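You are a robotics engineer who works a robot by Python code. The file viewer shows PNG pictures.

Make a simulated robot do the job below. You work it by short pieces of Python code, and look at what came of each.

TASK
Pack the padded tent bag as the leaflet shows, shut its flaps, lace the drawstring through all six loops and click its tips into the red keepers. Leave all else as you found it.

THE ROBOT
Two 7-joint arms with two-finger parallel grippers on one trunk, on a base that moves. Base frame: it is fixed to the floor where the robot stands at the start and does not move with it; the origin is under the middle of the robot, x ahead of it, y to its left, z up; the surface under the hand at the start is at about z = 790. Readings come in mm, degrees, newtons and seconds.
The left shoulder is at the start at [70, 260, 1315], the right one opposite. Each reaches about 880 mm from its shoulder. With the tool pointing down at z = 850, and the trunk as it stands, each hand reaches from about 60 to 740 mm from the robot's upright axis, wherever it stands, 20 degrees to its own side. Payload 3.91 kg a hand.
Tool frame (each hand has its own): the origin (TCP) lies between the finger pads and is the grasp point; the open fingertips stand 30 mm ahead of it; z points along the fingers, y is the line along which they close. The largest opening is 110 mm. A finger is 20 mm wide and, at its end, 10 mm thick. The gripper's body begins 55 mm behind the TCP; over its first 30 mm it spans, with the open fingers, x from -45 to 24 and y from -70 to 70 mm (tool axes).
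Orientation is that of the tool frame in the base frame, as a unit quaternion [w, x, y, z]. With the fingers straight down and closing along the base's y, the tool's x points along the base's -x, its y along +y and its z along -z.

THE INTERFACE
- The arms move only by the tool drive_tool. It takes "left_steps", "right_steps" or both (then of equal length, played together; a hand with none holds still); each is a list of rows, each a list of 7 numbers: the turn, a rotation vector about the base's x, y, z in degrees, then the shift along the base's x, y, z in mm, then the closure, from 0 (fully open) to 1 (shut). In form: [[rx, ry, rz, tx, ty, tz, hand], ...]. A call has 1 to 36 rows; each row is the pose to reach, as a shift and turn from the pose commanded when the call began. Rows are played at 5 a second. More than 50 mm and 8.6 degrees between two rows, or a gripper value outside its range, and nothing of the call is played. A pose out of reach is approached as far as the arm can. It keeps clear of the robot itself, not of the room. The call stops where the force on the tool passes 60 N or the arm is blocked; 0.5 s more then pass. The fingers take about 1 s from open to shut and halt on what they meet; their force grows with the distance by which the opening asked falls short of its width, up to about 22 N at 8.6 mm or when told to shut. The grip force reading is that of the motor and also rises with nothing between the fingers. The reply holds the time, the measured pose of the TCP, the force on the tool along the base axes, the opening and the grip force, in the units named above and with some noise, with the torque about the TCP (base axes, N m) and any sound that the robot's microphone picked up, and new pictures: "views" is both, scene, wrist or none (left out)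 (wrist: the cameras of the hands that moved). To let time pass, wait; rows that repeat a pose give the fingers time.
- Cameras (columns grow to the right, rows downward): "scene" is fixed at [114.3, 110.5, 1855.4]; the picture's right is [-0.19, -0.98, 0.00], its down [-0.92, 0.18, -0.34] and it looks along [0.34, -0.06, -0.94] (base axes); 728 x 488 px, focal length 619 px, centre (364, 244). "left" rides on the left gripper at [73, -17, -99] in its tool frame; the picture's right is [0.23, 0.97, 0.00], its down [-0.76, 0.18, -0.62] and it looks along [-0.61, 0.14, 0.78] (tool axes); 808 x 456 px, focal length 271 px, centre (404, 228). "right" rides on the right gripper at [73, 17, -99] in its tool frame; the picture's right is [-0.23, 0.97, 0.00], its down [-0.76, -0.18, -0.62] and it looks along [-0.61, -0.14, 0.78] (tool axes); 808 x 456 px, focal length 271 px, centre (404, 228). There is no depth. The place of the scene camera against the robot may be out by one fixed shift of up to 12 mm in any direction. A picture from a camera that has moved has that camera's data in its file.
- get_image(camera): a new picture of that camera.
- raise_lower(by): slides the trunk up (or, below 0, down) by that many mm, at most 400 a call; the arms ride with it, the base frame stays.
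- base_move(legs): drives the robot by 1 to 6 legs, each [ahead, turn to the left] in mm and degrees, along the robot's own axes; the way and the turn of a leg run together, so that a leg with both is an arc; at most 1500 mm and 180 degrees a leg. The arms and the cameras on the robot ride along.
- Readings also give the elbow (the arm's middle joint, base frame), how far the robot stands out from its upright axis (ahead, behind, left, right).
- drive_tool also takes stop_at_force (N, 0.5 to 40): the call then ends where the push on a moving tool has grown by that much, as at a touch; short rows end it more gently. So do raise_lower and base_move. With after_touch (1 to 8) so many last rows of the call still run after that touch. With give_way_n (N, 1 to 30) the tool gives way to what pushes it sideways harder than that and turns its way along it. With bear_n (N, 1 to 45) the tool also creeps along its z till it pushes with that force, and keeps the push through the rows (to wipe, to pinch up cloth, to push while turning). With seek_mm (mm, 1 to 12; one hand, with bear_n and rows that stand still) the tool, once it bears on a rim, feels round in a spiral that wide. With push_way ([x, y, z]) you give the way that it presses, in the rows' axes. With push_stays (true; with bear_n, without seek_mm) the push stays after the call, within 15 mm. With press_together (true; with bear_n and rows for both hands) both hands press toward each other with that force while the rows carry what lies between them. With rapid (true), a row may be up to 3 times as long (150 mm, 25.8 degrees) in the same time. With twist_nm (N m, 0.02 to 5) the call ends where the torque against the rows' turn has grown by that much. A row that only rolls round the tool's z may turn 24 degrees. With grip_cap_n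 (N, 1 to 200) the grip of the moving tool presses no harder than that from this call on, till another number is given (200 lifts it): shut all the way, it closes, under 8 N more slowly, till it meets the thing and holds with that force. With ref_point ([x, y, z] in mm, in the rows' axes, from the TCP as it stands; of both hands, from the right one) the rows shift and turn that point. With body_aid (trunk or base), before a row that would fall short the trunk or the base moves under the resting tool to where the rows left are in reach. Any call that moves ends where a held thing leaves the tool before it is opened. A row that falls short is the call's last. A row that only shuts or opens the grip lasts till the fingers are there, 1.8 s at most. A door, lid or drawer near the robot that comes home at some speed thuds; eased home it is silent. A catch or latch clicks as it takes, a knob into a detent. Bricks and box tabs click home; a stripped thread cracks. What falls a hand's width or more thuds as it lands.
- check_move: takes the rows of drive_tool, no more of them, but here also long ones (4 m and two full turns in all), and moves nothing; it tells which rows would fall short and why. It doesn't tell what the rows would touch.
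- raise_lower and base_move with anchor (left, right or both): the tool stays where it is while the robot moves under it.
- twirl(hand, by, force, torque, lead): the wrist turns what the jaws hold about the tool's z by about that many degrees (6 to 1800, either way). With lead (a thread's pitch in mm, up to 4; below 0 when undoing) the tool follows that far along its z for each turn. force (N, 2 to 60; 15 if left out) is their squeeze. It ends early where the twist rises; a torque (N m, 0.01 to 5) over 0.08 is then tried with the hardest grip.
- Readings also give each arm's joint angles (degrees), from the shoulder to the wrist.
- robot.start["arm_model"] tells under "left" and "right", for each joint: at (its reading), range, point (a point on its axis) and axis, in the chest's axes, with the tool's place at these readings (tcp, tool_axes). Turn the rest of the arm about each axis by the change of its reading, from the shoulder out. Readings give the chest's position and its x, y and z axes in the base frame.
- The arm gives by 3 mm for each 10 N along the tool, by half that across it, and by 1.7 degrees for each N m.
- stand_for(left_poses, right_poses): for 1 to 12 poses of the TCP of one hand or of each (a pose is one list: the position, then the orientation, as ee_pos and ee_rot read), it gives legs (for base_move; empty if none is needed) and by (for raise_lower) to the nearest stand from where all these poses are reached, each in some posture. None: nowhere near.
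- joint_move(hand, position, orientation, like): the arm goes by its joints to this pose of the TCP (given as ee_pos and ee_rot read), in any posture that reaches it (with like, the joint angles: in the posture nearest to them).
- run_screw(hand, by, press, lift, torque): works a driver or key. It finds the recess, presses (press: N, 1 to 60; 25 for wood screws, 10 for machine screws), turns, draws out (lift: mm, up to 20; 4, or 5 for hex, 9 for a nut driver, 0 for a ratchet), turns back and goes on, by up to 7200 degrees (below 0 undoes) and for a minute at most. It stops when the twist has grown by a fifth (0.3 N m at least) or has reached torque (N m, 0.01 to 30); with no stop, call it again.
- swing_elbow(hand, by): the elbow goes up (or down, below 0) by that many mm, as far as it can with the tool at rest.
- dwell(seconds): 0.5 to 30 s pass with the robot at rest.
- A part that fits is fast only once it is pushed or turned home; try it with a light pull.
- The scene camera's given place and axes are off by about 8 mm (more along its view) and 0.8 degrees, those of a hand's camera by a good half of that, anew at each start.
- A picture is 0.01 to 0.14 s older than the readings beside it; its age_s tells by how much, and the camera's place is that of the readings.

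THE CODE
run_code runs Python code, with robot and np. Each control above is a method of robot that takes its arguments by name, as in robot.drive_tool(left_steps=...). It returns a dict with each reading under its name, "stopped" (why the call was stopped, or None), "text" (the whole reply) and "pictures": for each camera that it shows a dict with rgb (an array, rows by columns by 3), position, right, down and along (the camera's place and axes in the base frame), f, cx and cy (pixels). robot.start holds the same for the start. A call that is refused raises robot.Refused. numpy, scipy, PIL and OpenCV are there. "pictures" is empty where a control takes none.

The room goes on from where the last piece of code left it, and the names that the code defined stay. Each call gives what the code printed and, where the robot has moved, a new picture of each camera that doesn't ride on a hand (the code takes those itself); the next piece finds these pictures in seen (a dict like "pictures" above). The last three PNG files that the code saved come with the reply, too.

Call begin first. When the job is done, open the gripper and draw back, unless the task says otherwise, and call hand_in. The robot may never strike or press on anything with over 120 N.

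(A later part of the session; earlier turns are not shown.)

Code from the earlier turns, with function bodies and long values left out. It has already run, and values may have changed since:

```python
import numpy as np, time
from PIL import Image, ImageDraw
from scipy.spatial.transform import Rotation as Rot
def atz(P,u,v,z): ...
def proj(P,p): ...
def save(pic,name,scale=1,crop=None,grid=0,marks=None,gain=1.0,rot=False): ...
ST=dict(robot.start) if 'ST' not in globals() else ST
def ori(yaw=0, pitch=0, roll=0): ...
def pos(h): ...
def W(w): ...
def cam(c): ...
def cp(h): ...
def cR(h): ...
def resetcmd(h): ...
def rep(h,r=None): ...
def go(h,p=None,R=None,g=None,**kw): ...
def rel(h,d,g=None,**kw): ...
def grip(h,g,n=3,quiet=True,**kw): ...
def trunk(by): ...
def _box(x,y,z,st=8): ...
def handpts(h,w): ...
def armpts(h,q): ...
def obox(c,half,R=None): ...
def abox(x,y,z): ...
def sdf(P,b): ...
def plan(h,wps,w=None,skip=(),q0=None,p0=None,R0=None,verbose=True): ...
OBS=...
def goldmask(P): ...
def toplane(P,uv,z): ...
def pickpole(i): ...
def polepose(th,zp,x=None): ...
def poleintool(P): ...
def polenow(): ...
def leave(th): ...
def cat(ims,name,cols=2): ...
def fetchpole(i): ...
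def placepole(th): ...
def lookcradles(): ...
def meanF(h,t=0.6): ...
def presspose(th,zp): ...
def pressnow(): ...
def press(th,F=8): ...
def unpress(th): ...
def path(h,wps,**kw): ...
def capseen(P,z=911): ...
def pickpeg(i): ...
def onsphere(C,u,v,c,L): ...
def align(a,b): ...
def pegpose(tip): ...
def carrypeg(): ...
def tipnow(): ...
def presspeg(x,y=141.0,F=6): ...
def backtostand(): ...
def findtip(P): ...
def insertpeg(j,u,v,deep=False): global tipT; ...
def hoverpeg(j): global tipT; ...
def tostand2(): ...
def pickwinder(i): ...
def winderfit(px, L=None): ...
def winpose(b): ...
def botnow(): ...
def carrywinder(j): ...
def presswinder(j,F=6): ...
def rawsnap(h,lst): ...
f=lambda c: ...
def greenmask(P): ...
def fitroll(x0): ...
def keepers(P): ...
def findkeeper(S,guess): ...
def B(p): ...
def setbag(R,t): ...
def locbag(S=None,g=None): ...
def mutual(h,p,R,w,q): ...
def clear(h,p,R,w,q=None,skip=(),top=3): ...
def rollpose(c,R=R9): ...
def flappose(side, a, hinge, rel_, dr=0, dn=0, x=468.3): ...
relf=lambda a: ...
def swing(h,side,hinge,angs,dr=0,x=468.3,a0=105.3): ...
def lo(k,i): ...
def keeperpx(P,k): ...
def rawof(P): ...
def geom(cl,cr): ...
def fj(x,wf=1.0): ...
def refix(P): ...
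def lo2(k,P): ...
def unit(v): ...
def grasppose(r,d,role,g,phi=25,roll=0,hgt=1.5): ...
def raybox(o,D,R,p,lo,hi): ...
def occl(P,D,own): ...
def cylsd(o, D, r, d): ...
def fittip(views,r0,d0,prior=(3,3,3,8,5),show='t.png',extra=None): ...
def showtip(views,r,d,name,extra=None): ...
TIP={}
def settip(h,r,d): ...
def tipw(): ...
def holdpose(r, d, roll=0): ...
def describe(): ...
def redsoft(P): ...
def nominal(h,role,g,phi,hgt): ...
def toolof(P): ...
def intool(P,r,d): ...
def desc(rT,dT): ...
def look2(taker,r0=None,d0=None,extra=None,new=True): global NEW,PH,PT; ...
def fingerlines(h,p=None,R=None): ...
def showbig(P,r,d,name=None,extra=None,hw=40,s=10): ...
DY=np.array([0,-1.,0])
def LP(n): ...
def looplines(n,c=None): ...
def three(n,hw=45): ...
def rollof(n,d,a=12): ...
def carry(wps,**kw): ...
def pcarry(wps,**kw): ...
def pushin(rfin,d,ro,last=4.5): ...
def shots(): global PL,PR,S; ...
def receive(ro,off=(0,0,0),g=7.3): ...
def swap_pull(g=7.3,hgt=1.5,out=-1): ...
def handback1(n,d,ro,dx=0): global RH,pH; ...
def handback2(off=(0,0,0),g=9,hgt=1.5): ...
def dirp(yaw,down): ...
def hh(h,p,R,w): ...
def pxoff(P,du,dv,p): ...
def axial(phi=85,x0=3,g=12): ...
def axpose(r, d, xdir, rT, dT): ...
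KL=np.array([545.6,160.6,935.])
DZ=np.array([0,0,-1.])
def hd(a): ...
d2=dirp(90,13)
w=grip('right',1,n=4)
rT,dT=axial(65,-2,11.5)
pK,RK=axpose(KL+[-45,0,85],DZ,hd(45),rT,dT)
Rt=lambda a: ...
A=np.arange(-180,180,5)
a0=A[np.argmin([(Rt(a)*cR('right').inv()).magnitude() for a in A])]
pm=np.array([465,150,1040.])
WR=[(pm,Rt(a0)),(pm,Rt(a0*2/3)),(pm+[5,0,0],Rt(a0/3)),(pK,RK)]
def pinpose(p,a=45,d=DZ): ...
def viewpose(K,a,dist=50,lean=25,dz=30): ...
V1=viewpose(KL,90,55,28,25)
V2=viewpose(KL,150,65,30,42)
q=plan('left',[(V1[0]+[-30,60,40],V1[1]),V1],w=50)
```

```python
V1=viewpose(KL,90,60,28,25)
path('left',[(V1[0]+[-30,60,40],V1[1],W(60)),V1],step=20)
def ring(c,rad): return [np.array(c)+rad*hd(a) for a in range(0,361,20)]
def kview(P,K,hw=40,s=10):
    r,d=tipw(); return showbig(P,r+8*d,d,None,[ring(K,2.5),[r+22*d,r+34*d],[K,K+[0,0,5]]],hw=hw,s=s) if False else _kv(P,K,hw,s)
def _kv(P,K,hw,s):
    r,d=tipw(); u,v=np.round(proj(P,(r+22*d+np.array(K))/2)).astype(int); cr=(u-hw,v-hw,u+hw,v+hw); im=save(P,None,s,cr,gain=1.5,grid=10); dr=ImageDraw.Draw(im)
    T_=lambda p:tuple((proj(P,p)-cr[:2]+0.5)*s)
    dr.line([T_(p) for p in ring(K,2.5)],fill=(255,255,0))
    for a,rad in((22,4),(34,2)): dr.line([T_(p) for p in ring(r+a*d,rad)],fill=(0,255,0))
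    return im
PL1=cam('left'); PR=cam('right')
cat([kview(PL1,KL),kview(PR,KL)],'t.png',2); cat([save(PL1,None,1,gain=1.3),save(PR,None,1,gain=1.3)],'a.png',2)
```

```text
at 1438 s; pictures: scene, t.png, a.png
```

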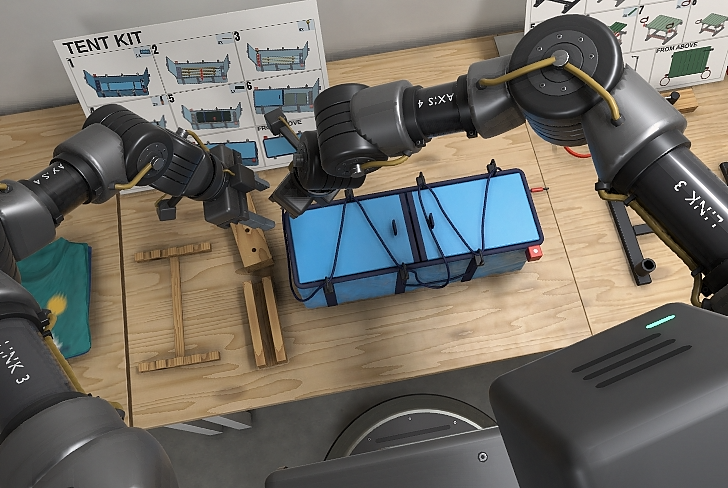

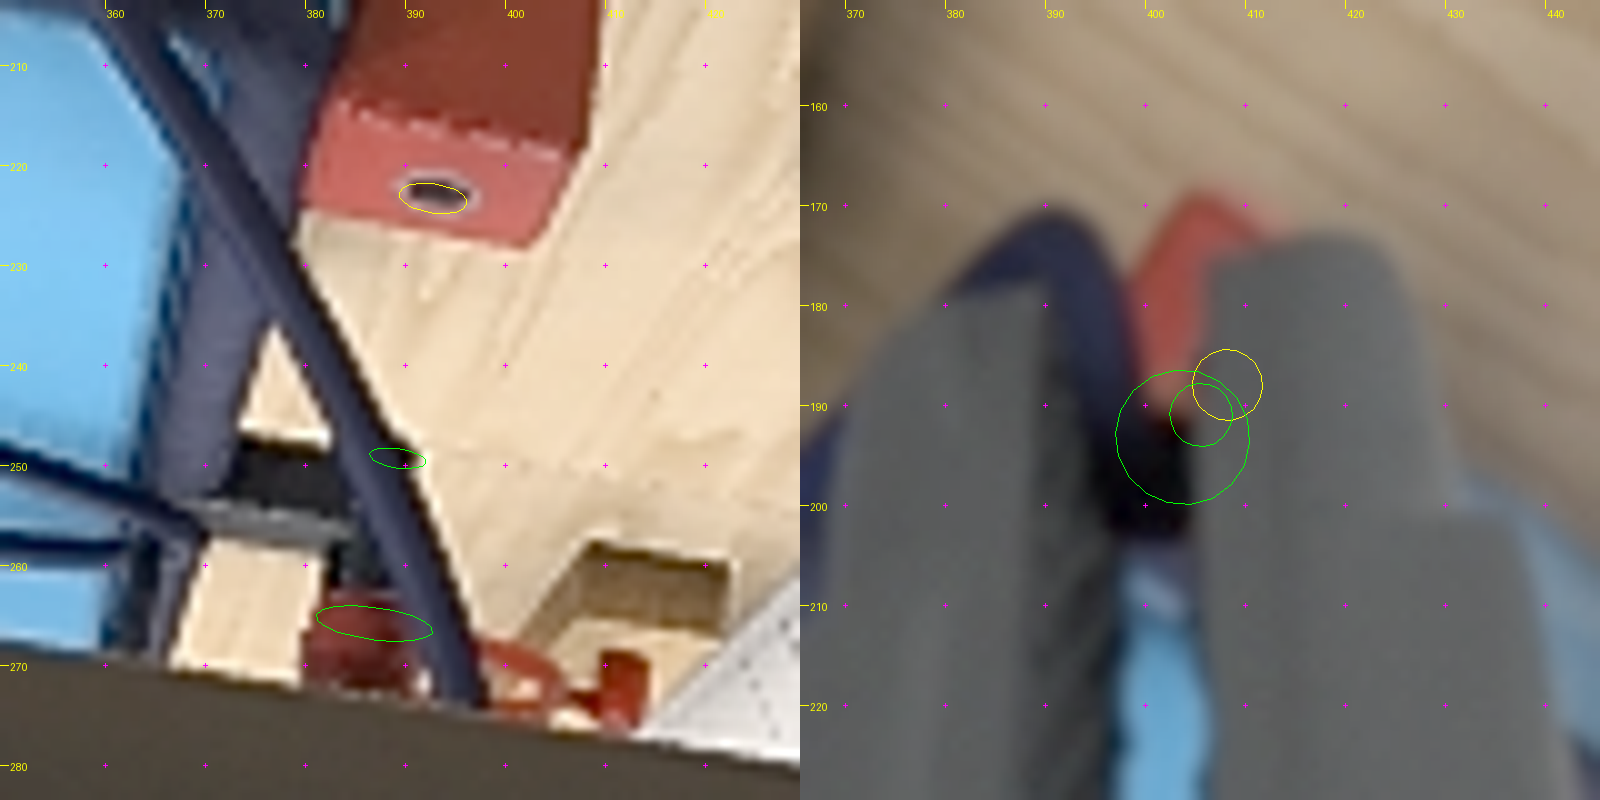

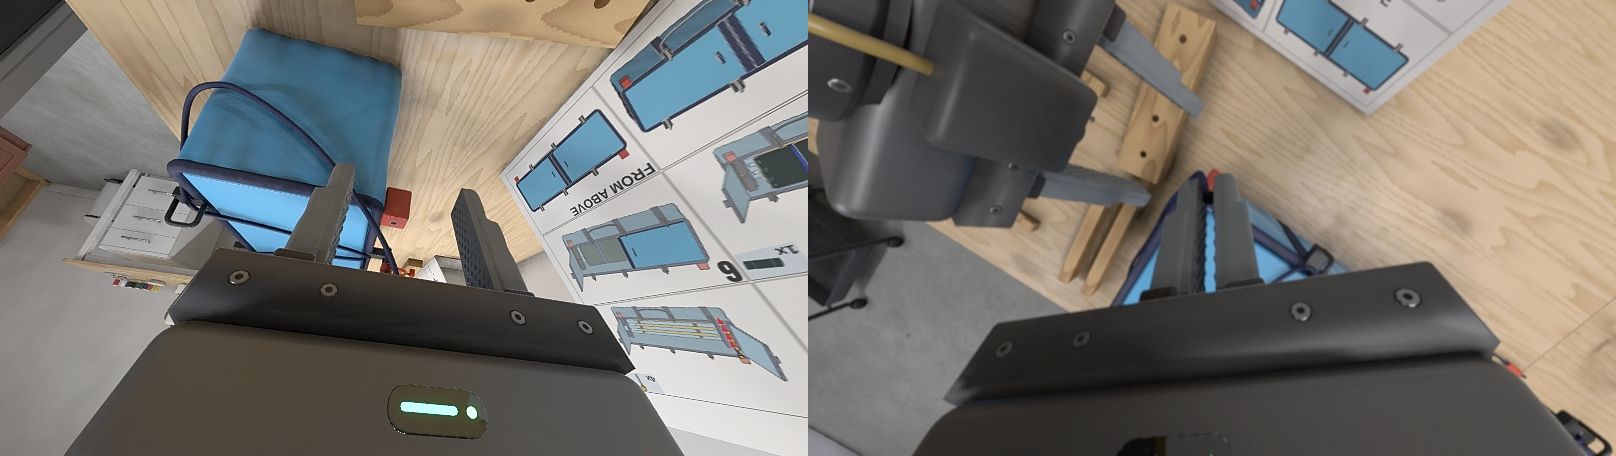

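```python
V1=viewpose(KL,85,62,36,22)
plan('left',[V1],w=60); go('left',*V1,step=10,astep=4)
r_=path('right',[pinpose(KL+[0,0,4.5])],step=4,stop_at_force=3); rep('right')
PL1=cam('left')
V2=viewpose(KL,145,85,36,36)
WL=[(V1[0]+[-30,25,22],ori(-65,36)),V2]
plan('left',WL,w=60)
kview(PL1,KL,30,14).save('t.png')
```

```text
[551. 222. 957.] ikerr 0.1 [  74   38 -106   76  -41   24   37] [(29.2, 'finger', 'wallL'), (31.1, 'finger', 'wallF'), (31.5, 'finger', 'keepL')]
right pos [539.2 152.8 990. ] z [ 0.3   0.3  -0.91] F [1.3, -0.6, 0.0] w 6.9 q [  84  -15 -119   69  -44  -13  -49]
[521. 247. 979.] ikerr 0.0 [ 68  53 -97 100 -34  -3  64] [(33.7, 'finger', 'wallL'), (36.0, 'finger', 'lidL'), (37.8, 'finger', 'wallF')]
[476. 209. 971.] ikerr 0.0 [ 59  51 -96 118 -29 -40  92] [(8.5, 'finger', 'lidL'), (8.9, 'finger', 'wallL'), (22.2, 'hand', 'other')]
at 1440 s; pictures: scene, t.png
```

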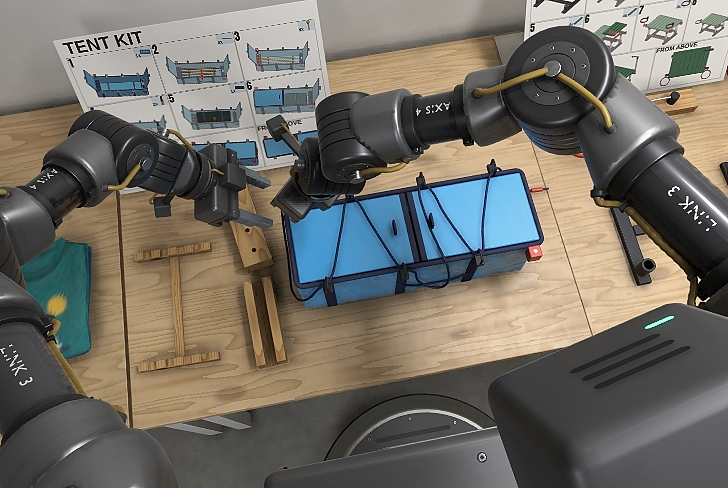

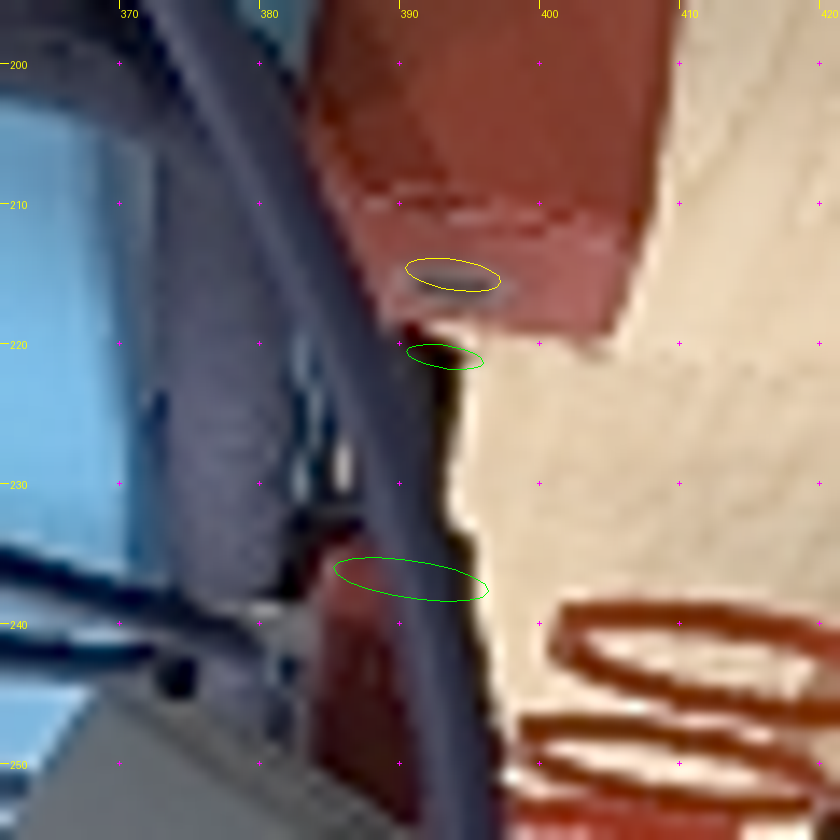

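```python
V2=viewpose(KL,148,88,34,50)
WL=[(V1[0]+[-30,25,30],ori(-65,36)),V2]
plan('left',WL,w=60); path('left',WL,step=15,astep=6)
PL2=cam('left')
cat([kview(PL2,KL,30,14),save(PL2,None,1,gain=1.3)],'t.png',2)
```

```text
[521. 247. 987.] ikerr 0.0 [ 68  53 -97 101 -35  -3  65] [(34.9, 'finger', 'wallL'), (37.1, 'finger', 'lidL'), (38.8, 'finger', 'wallF')]
[471. 207. 985.] ikerr 0.1 [ 63  50 -96 121 -37 -43 103] [(20.7, 'hand', 'other'), (21.6, 'finger', 'lidL'), (22.5, 'finger', 'wallL')]
at 1443 s; pictures: scene, t.png
```

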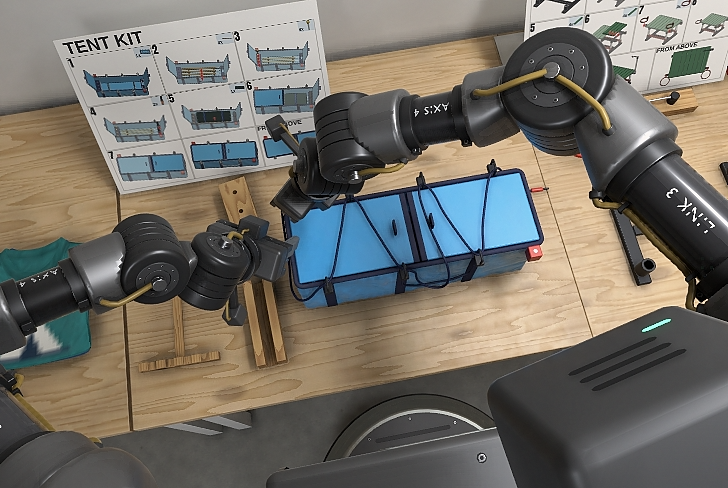

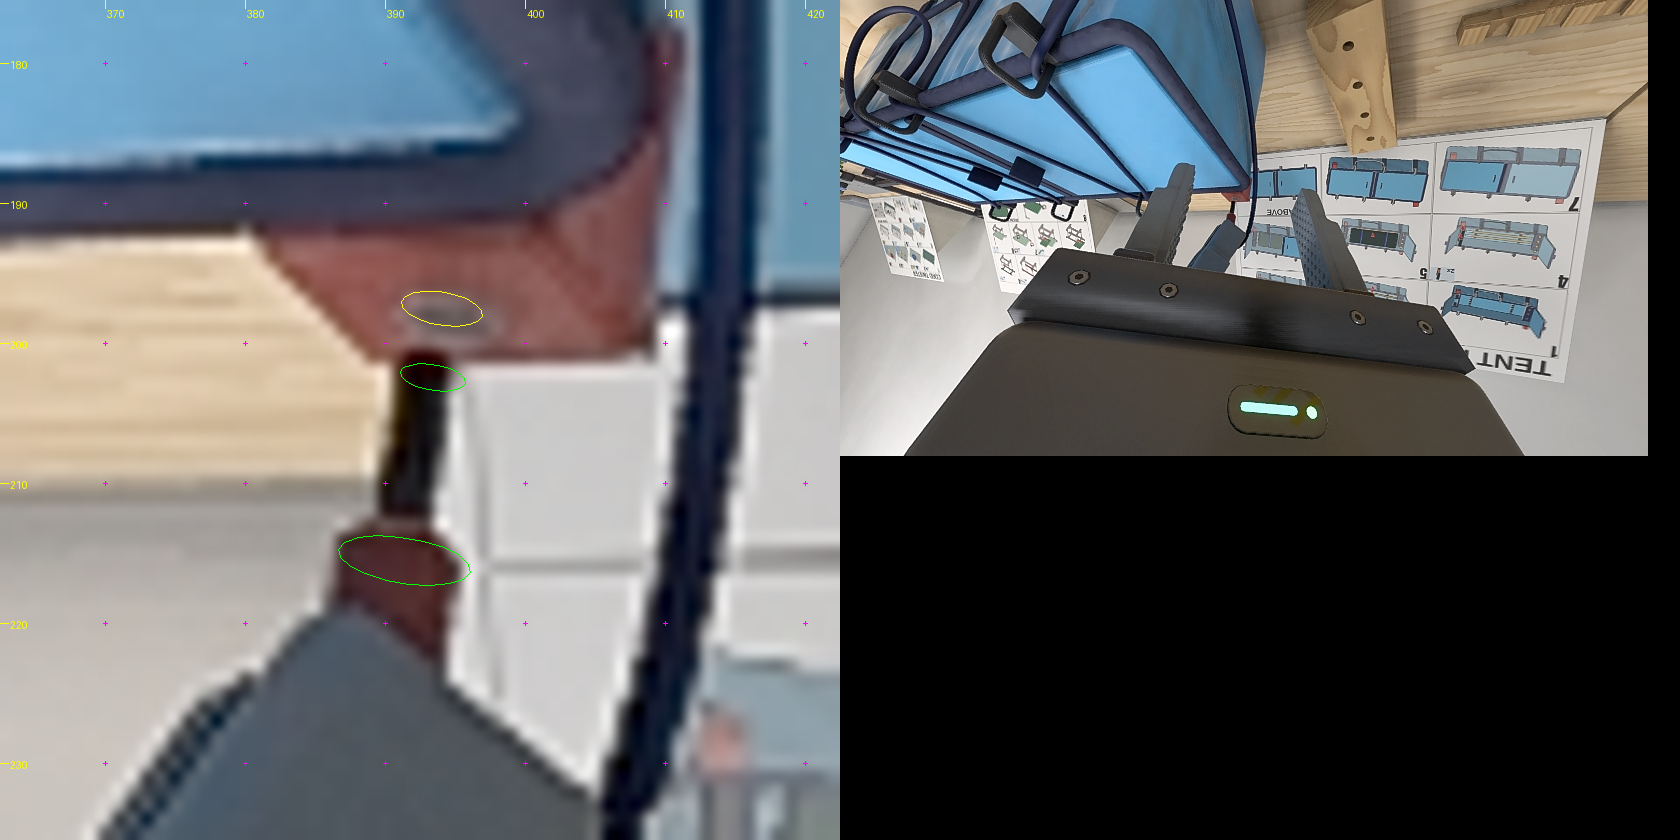

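```python
rel('right',[1.3,0.1,0],step=2)
a=kview(cam('left'),KL,22,14)
r_=rel('right',[0,0,-7],step=1.5,stop_at_force=3); print(meanF('right',0.6),tipw()[0]+34*DZ)
b=kview(cam('left'),KL,22,14); cat([a,b],'t.png',2)
```

```text
[-0.6 -0.1  2.7] [546.99189384 160.89946999 932.87021738]
at 1445 s; pictures: scene, t.png
```

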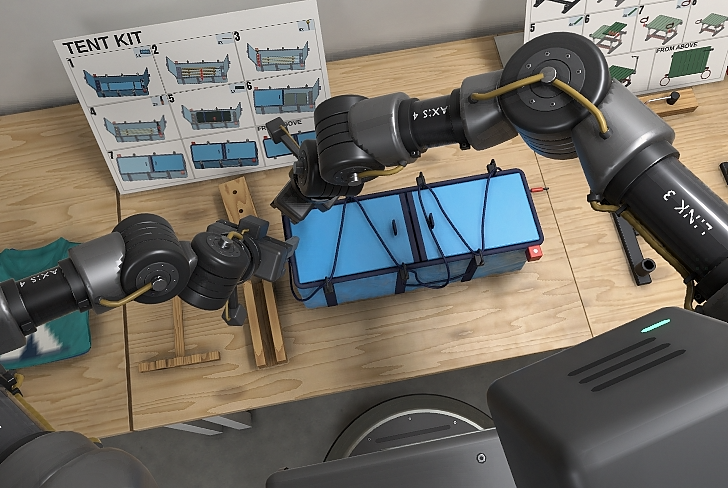

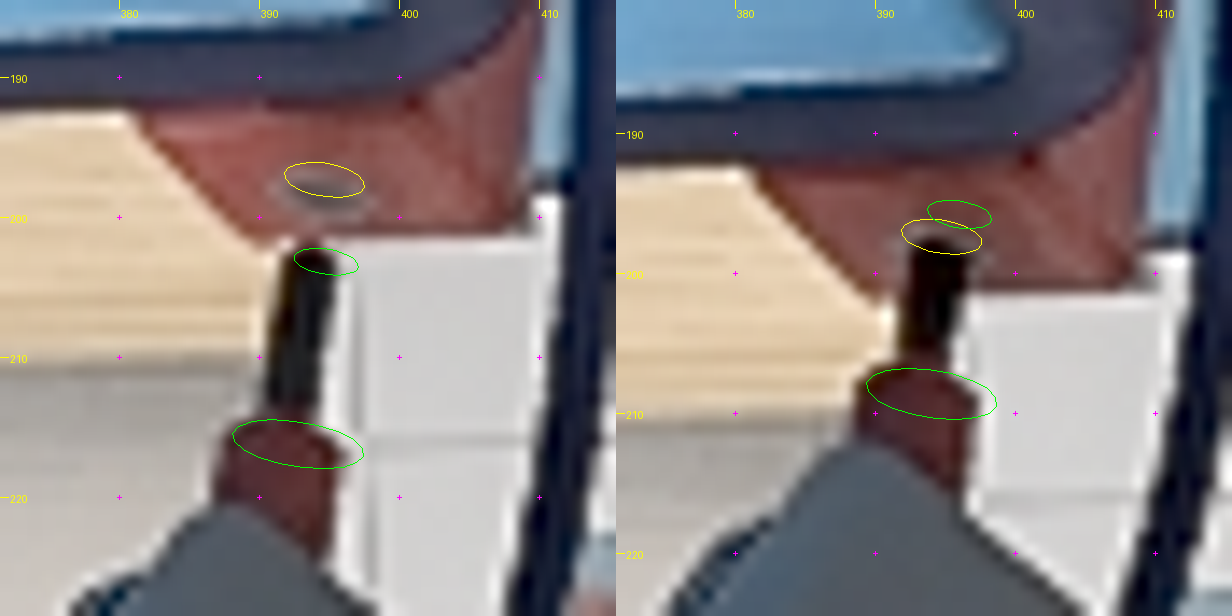

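```python
def presslog(h,n,st=1.2,fmax=16):
    for i in range(n):
        r_=rel(h,[0,0,-st],step=2); F=meanF(h,0.5); print(i,np.round(pos(h),1),F,ST[h+'_width'])
        if 'click' in r_['text'] or 'snap' in r_['text'] or F[2]>fmax or np.hypot(F[0],F[1])>5: break
presslog('right',9)
kview(cam('left'),KL,22,14).save('t.png')
```

```text
0 [538.6 153.7 983.6] [0. 0. 3.] 6.9
1 [538.7 153.4 982.6] [ 0.6 -0.2  1.7] 6.9
2 [539.  152.5 980.2] [ 0.4 -0.4  3.9] 6.9
3 [539.  152.5 979.8] [-0.6  0.2  4.6] 6.9
4 [538.6 152.3 979.8] [-1.7  0.   5.5] 6.9
5 [538.4 153.  979.6] [-1.5  1.   7.9] 6.9
6 [538.  153.3 978.7] [-1.1  1.1  6.6] 6.9
7 [538.5 153.6 977.3] [-1.1  0.4  6.3] 6.9
right pos [538.3 153.3 975.7] z [ 0.3  0.3 -0.9] F [0.2, 1.5, 6.3] w 6.9 q [  83  -16 -119   67  -43  -12  -50]
   > heard: snap
8 [538.3 153.3 975.6] [-0.4  0.6  5.4] 6.9
at 1453 s; pictures: scene, t.png
```

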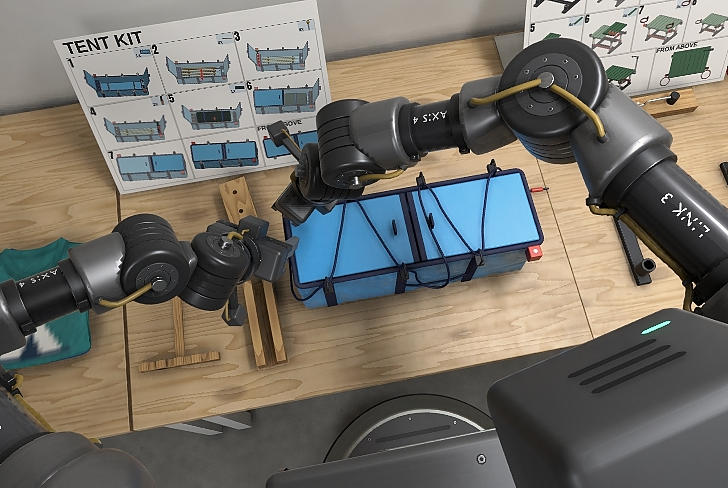

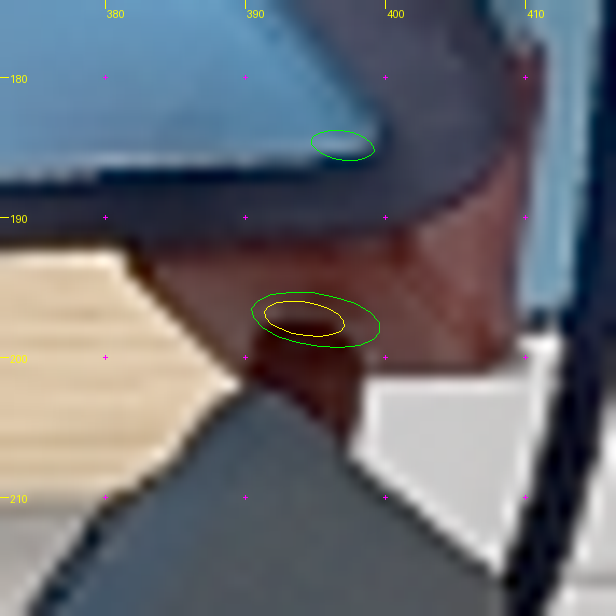

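```python
presslog('right',5,1.0,11)
kview(cam('left'),KL,22,14).save('t.png')
```

```text
0 [538.4 153.4 974.9] [-1.6  0.3  7.4] 6.9
1 [538.5 153.5 974.8] [-1.6 -0.1  9.5] 6.9
2 [538.5 153.4 974.7] [-2.   0.  11.5] 6.9
at 1456 s; pictures: scene, t.png
```

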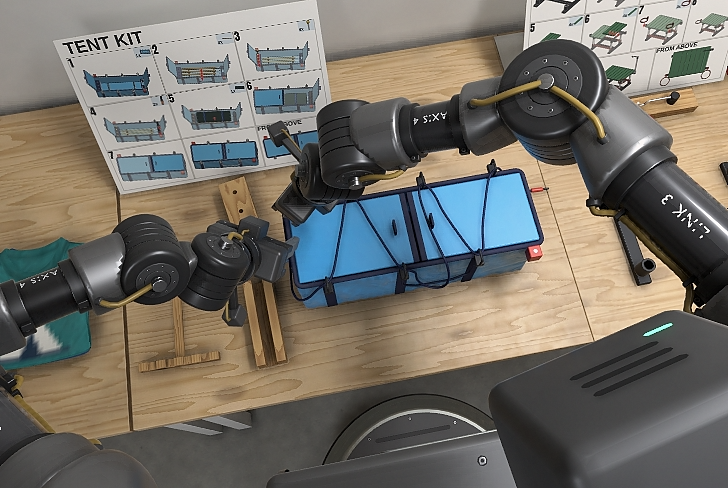

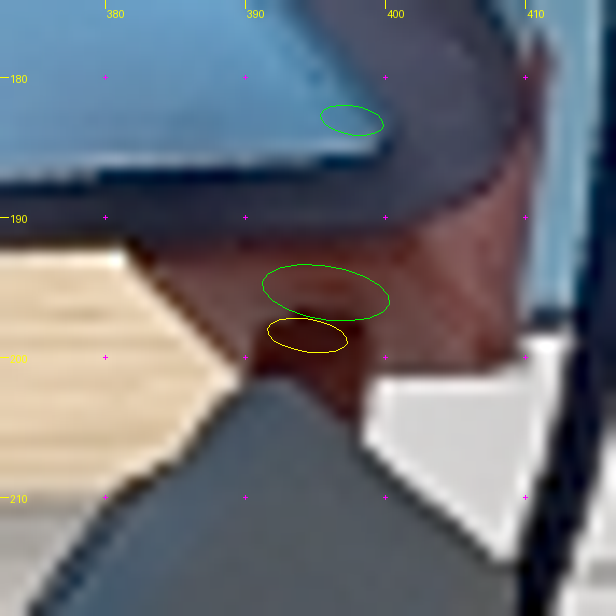

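```python
rel('right',[0,0,3.2],step=2); print(meanF('right',0.5))
grip('right',W(12),n=3); grip('right',W(30),n=2); resetcmd('right'); print(meanF('right',0.5))
rel('right',[-6,-6,25],step=6,stop_at_force=4); rel('right',[-20,-25,50],step=15,stop_at_force=4)
PL=cam('left'); PR=cam('right')
u,v=np.round(proj(PL,KL+[0,0,15])).astype(int)
cat([save(PL,None,9,(u-45,v-45,u+45,v+45),gain=1.4).rotate(180),save(PR,None,1,gain=1.3)],'t.png',2)
```

```text
[-0.7  1.6  4.3]
[0.1 0.  0.3]
at 1465 s; pictures: scene, t.png
```

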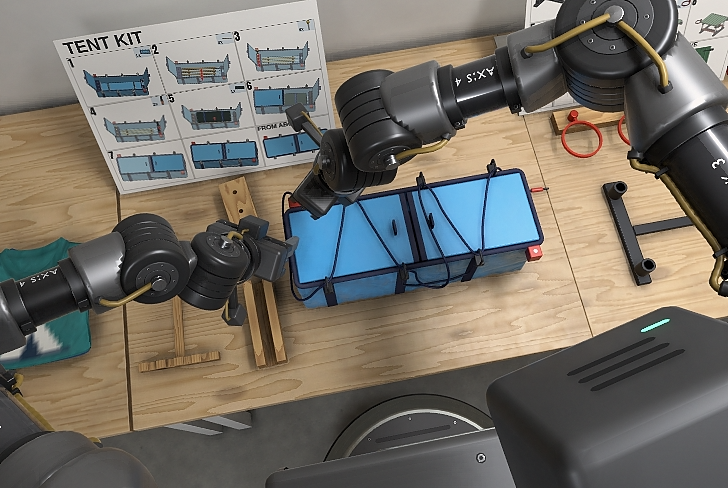

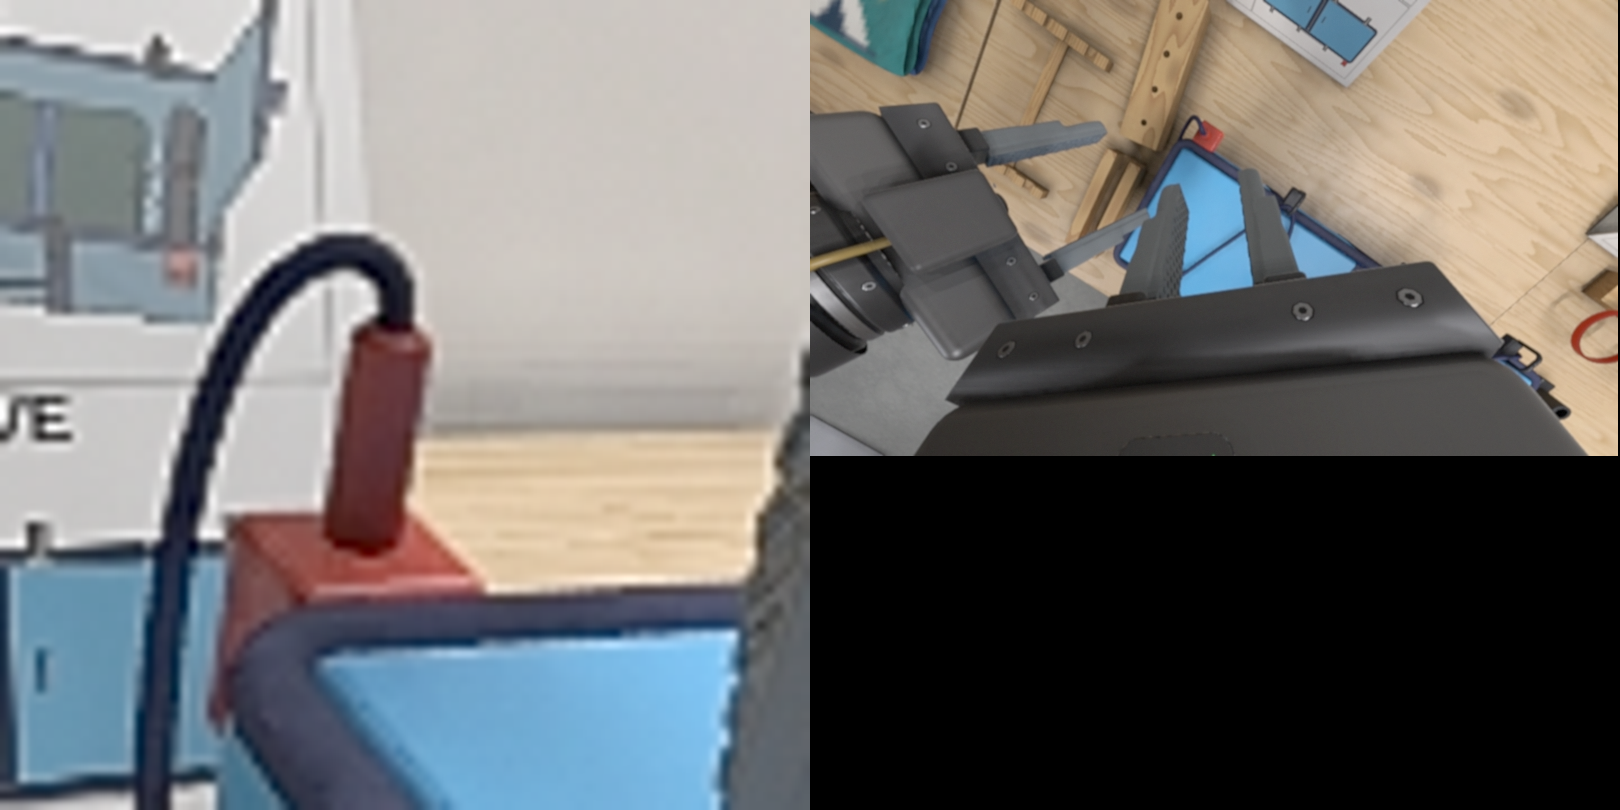

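```python
OBS['tipA']=abox((535,560),(150,190),(930,972))
WL=[(cp('left')+[-25,40,45],cR('left')),((400,300,1080),ori(-90,30))]
plan('left',WL); path('left',WL,step=25)
S=cam('scene'); print(atz(S,530.5,189.8,794),atz(S,548.5,188,794))
Rz0=ori(90,5)
WR=[((480,40,1085),Rt(0)),((470,-20,1090),Rt(60)),((470,-100,1090),Rt(120)),((500,-290,1060),ori(90,10)),((535,-305,900),Rz0)]
plan('right',WR,w=24)
```

```text
[ 446.  247. 1030.] ikerr 0.0 [ 70  58 -98 130 -42 -41 109] [(39.3, 'finger', 'lidL'), (39.3, 'finger', 'wallL'), (55.8, 'finger', 'tipA')]
[ 400.  300. 1080.] ikerr 0.0 [ 82  68 -96 123 -56   8  54] [(86.2, 'hand', 'other'), (88.8, 'finger', 'wallL'), (89.6, 'finger', 'lidL')]
[ 548.09335749 -270.27279835  794.        ] [ 545.25441076 -304.28211696  794.        ]
[ 480.   40. 1085.] ikerr 0.0 [  97    3 -112  108  -54  -21  -34] [(71.4, 'finger', 'tipA'), (73.7, 'finger', 'F1'), (93.1, 'finger', 'lidL')]
[ 470.  -20. 1090.] ikerr 0.1 [  94   14 -106  117  -60  -25   24] [(101.5, 'finger', 'tabL'), (111.4, 'finger', 'tabR'), (116.5, 'finger', 'F2')]
[ 470. -100. 1090.] ikerr 0.2 [  91   28 -104  124  -61  -25   75] [(101.8, 'finger', 'tabR'), (112.0, 'finger', 'F2'), (115.0, 'finger', 'tabL')]
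[ 500. -290. 1060.] ikerr 0.0 [  92   46 -108  105  -66    3   58] [(98.1, 'finger', 'F3'), (105.8, 'finger', 'lidR'), (106.7, 'finger', 'wallR')]
[ 535. -305.  900.] ikerr 0.0 [  76   35 -114   78  -53   -1   44] [(60.8, 'finger', 'kit'), (61.0, 'body', 'wallR'), (62.9, 'body', 'wallF')]
at 1468 s; pictures: scene
```

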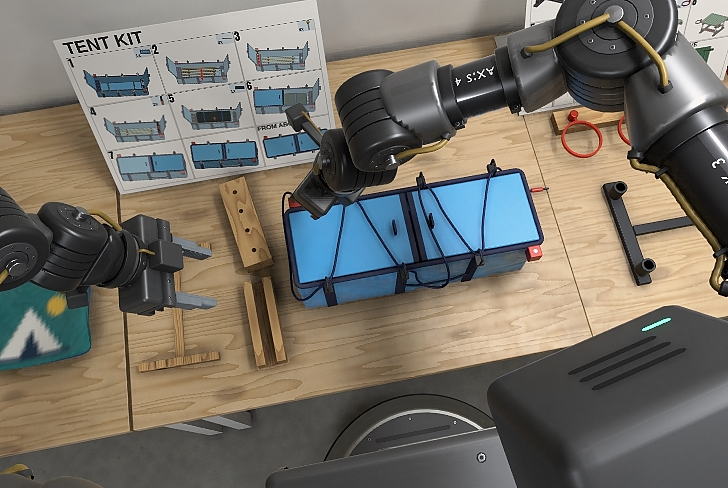

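```python
WR[-1]=((540,-302,890),ori(85,5),W(22))
path('right',WR,step=30)
shots()
for z in (800,820,840): print(z,[np.round(atz(S,u,v,z)) for u,v in((561,139),(603,139),(582,158))])
rB=np.array([548,-270,794.]); dB0=dirp(-95,0)
cat([save(PR,None,1,gain=1.3),showbig(PR,rB,dB0,hw=38,s=6),showbig(S,rB,dB0,hw=19,s=12)],'a.png',3)
```

```text
800 [array([ 638., -355.,  800.]), array([ 623., -434.,  800.]), array([ 591., -382.,  800.])]
820 [array([ 628., -346.,  820.]), array([ 613., -423.,  820.]), array([ 582., -372.,  820.])]
840 [array([ 618., -337.,  840.]), array([ 603., -413.,  840.]), array([ 573., -363.,  840.])]
at 1475 s; pictures: scene, a.png
```

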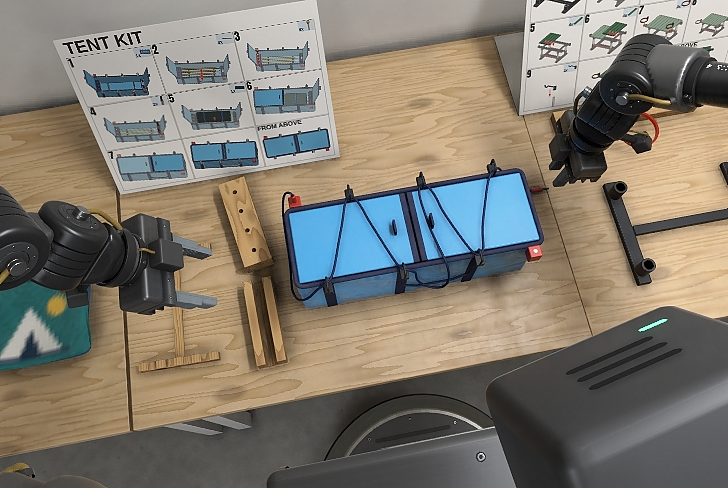

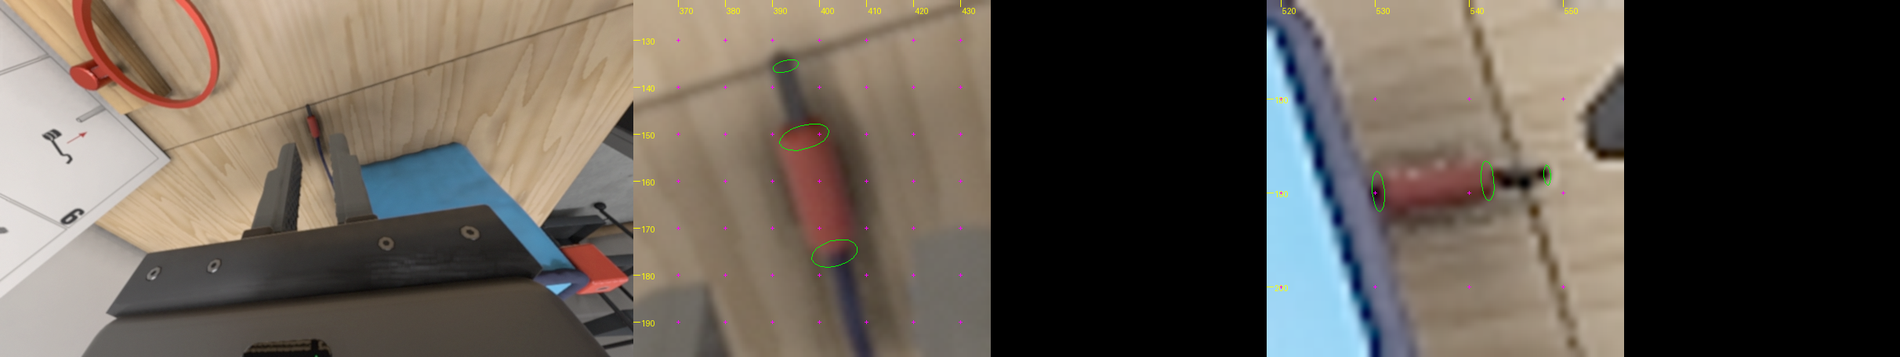

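```python
rB=np.array([547.9,-270.8,794.]); pB,RB=grasppose(rB,dB0,'recv',7.5,phi=5,hgt=1.6)
plan('right',[(pB+[0,0,10],RB),(pB,RB)],w=22)
go('right',pB+[0,0,10],RB,g=W(20),step=15)
PR=cam('right'); a=showbig(PR,rB,dB0,extra=fingerlines('right',*toolof(PR)),hw=38,s=8)
r_=go('right',pB,RB,step=2,stop_at_force=3); print(cp('right'),pB,meanF('right',0.6))
PR=cam('right'); b=showbig(PR,rB,dB0,extra=fingerlines('right',*toolof(PR)),hw=38,s=8)
cat([a,b],'t.png',2)
```

```text
[ 546. -298.  831.] ikerr 0.0 [  69   28 -115   64  -47    1   44] [(9.7, 'finger', 'table'), (45.9, 'body', 'wallR'), (47.9, 'body', 'wallF')]
[ 546. -298.  821.] ikerr 0.1 [  68   28 -116   62  -46    1   44] [(-0.3, 'finger', 'table'), (45.8, 'body', 'kit'), (45.9, 'body', 'wallR')]
[ 545.73343095 -297.89465379  821.36190293] [ 545.54011714 -297.77358455  821.41428352] [0.6 0.  0. ]
at 1479 s; pictures: scene, t.png
```

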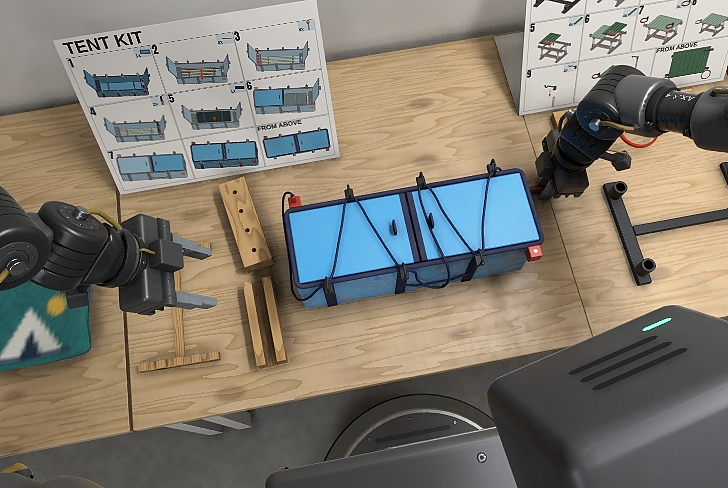

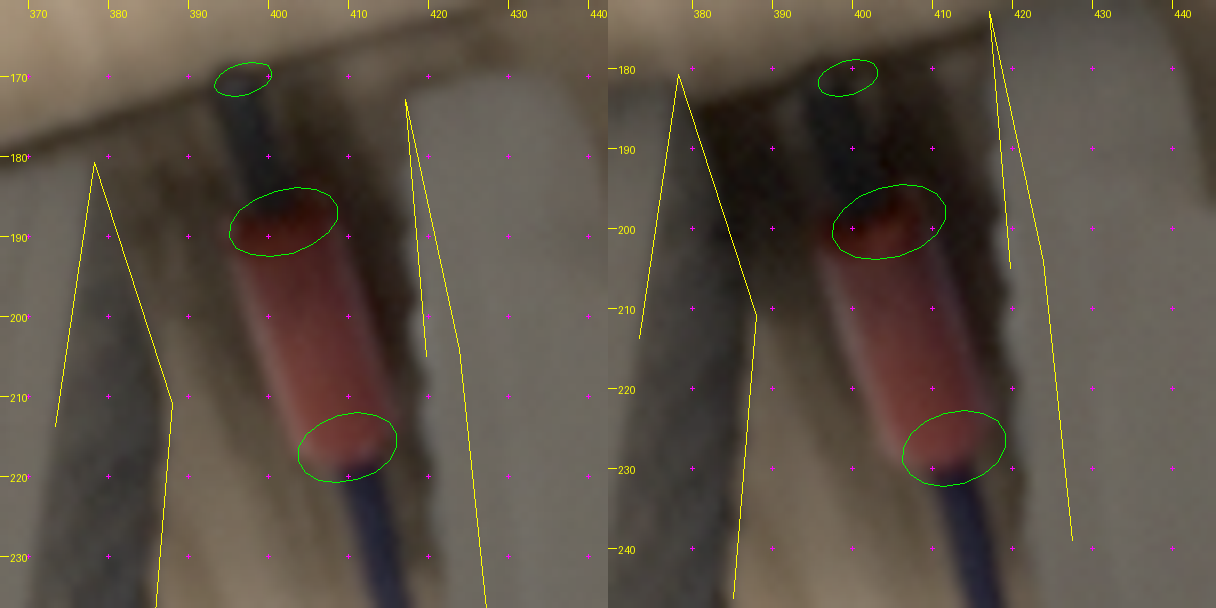

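```python
w=grip('right',1,n=4); print(w); assert 5.8<w<7.7
nominal('right','recv',7.5,5,1.6)
dP=dirp(-90,-5)
WB=[((547,-275,830),dB0,0),((543,-320,920),DY,0),((540,-345,960),dP,0),((535,-480,975),dP,0)]
pcarry(WB)
carry(WB[:3],step=15,stop_at_force=6)
r_=carry([((538,-420,968),dP,0)],step=5,stop_at_force=6); print(ST['right_ft_force'],tipw()[0])
shots(); three(None); save(S,'s.png',3,(250,110,728,330))
```

```text
6.5
[ 545. -302.  857.] ikerr 0.0 [  72   30 -115   69  -49    0   46] [(35.7, 'finger', 'table'), (50.1, 'body', 'wallR'), (52.1, 'body', 'wallF')]
[ 543. -347.  947.] ikerr 0.0 [  83   40 -116   81  -56    3   42] [(43.8, 'finger', 'kit'), (71.7, 'body', 'wallR'), (71.7, 'finger', 'table')]
[ 540. -370.  990.] ikerr 0.0 [  88   42 -117   86  -62    1   45] [(88.2, 'finger', 'kit'), (137.1, 'finger', 'wallR'), (139.1, 'finger', 'wallF')]
[ 535. -505. 1005.] ikerr 0.0 [  91   51 -121   75  -61    8   25] [(112.2, 'finger', 'kit'), (171.2, 'finger', 'table'), (171.6, 'finger', 'leaf2')]
[0.0, 0.2, -0.5] [ 538.10148708 -419.97627619  967.96590706]
at 1492 s; pictures: scene, t.png, s.png
```

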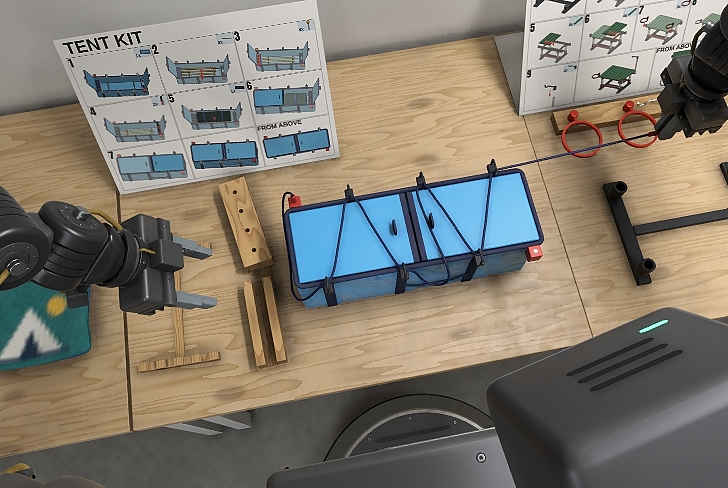

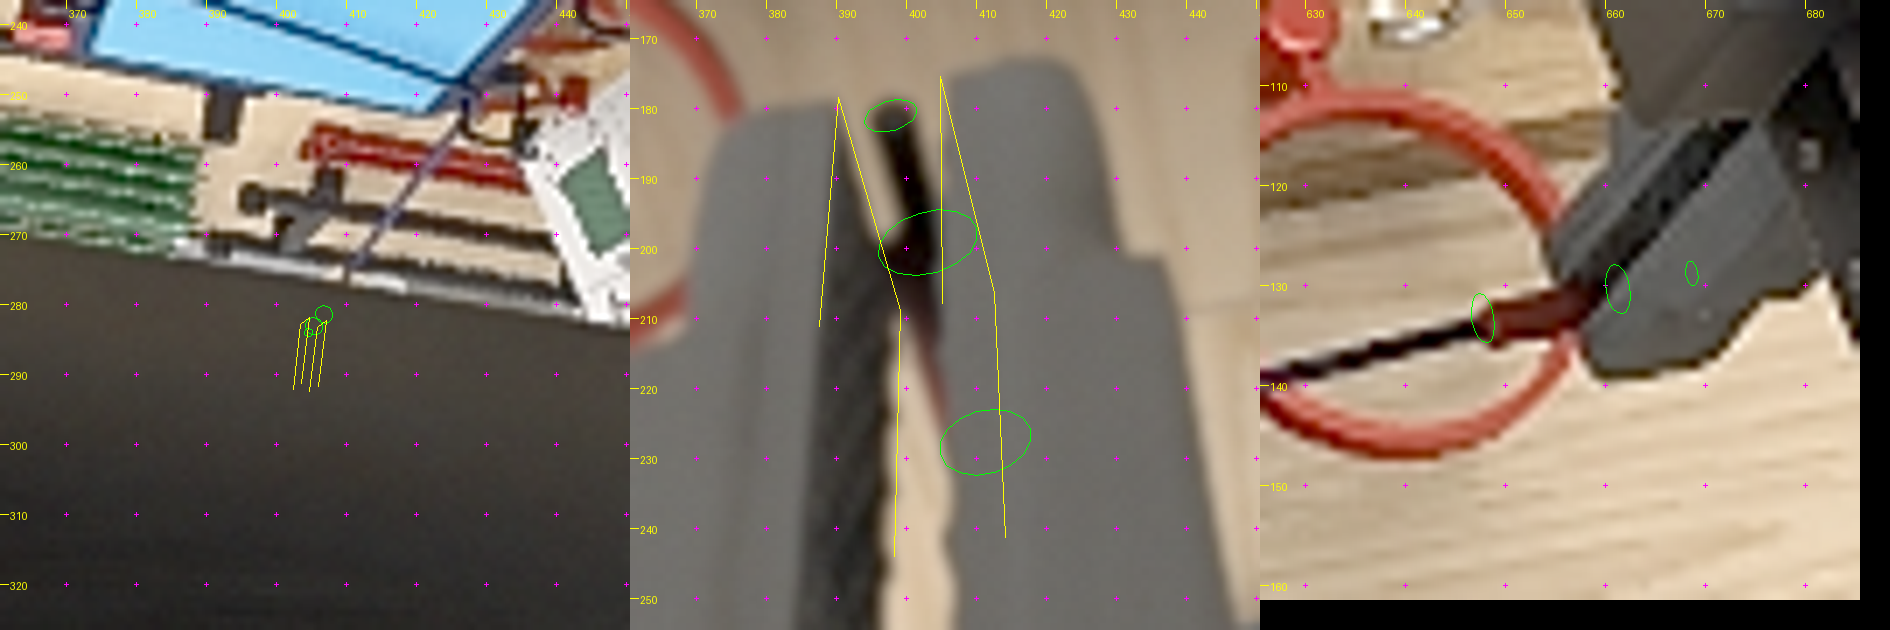

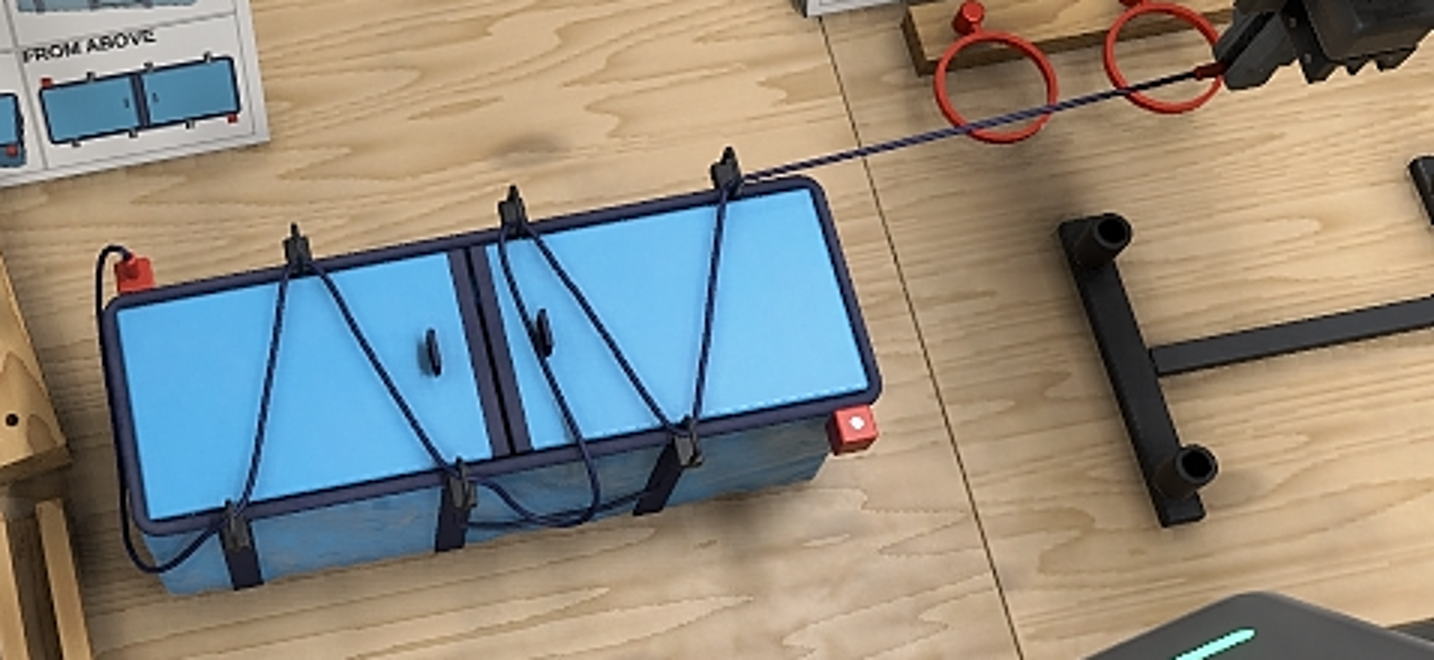

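```python
r_=carry([((535,-490,976),dP,0)],step=5,stop_at_force=6); print(ST['right_ft_force'],tipw()[0])
S=cam('scene'); save(S,'s.png',3,(250,110,728,330))
```

```text
[0.0, 0.7, 0.1] [ 535.11815375 -489.97627619  976.03257372]
at 1496 s; pictures: scene, s.png
```

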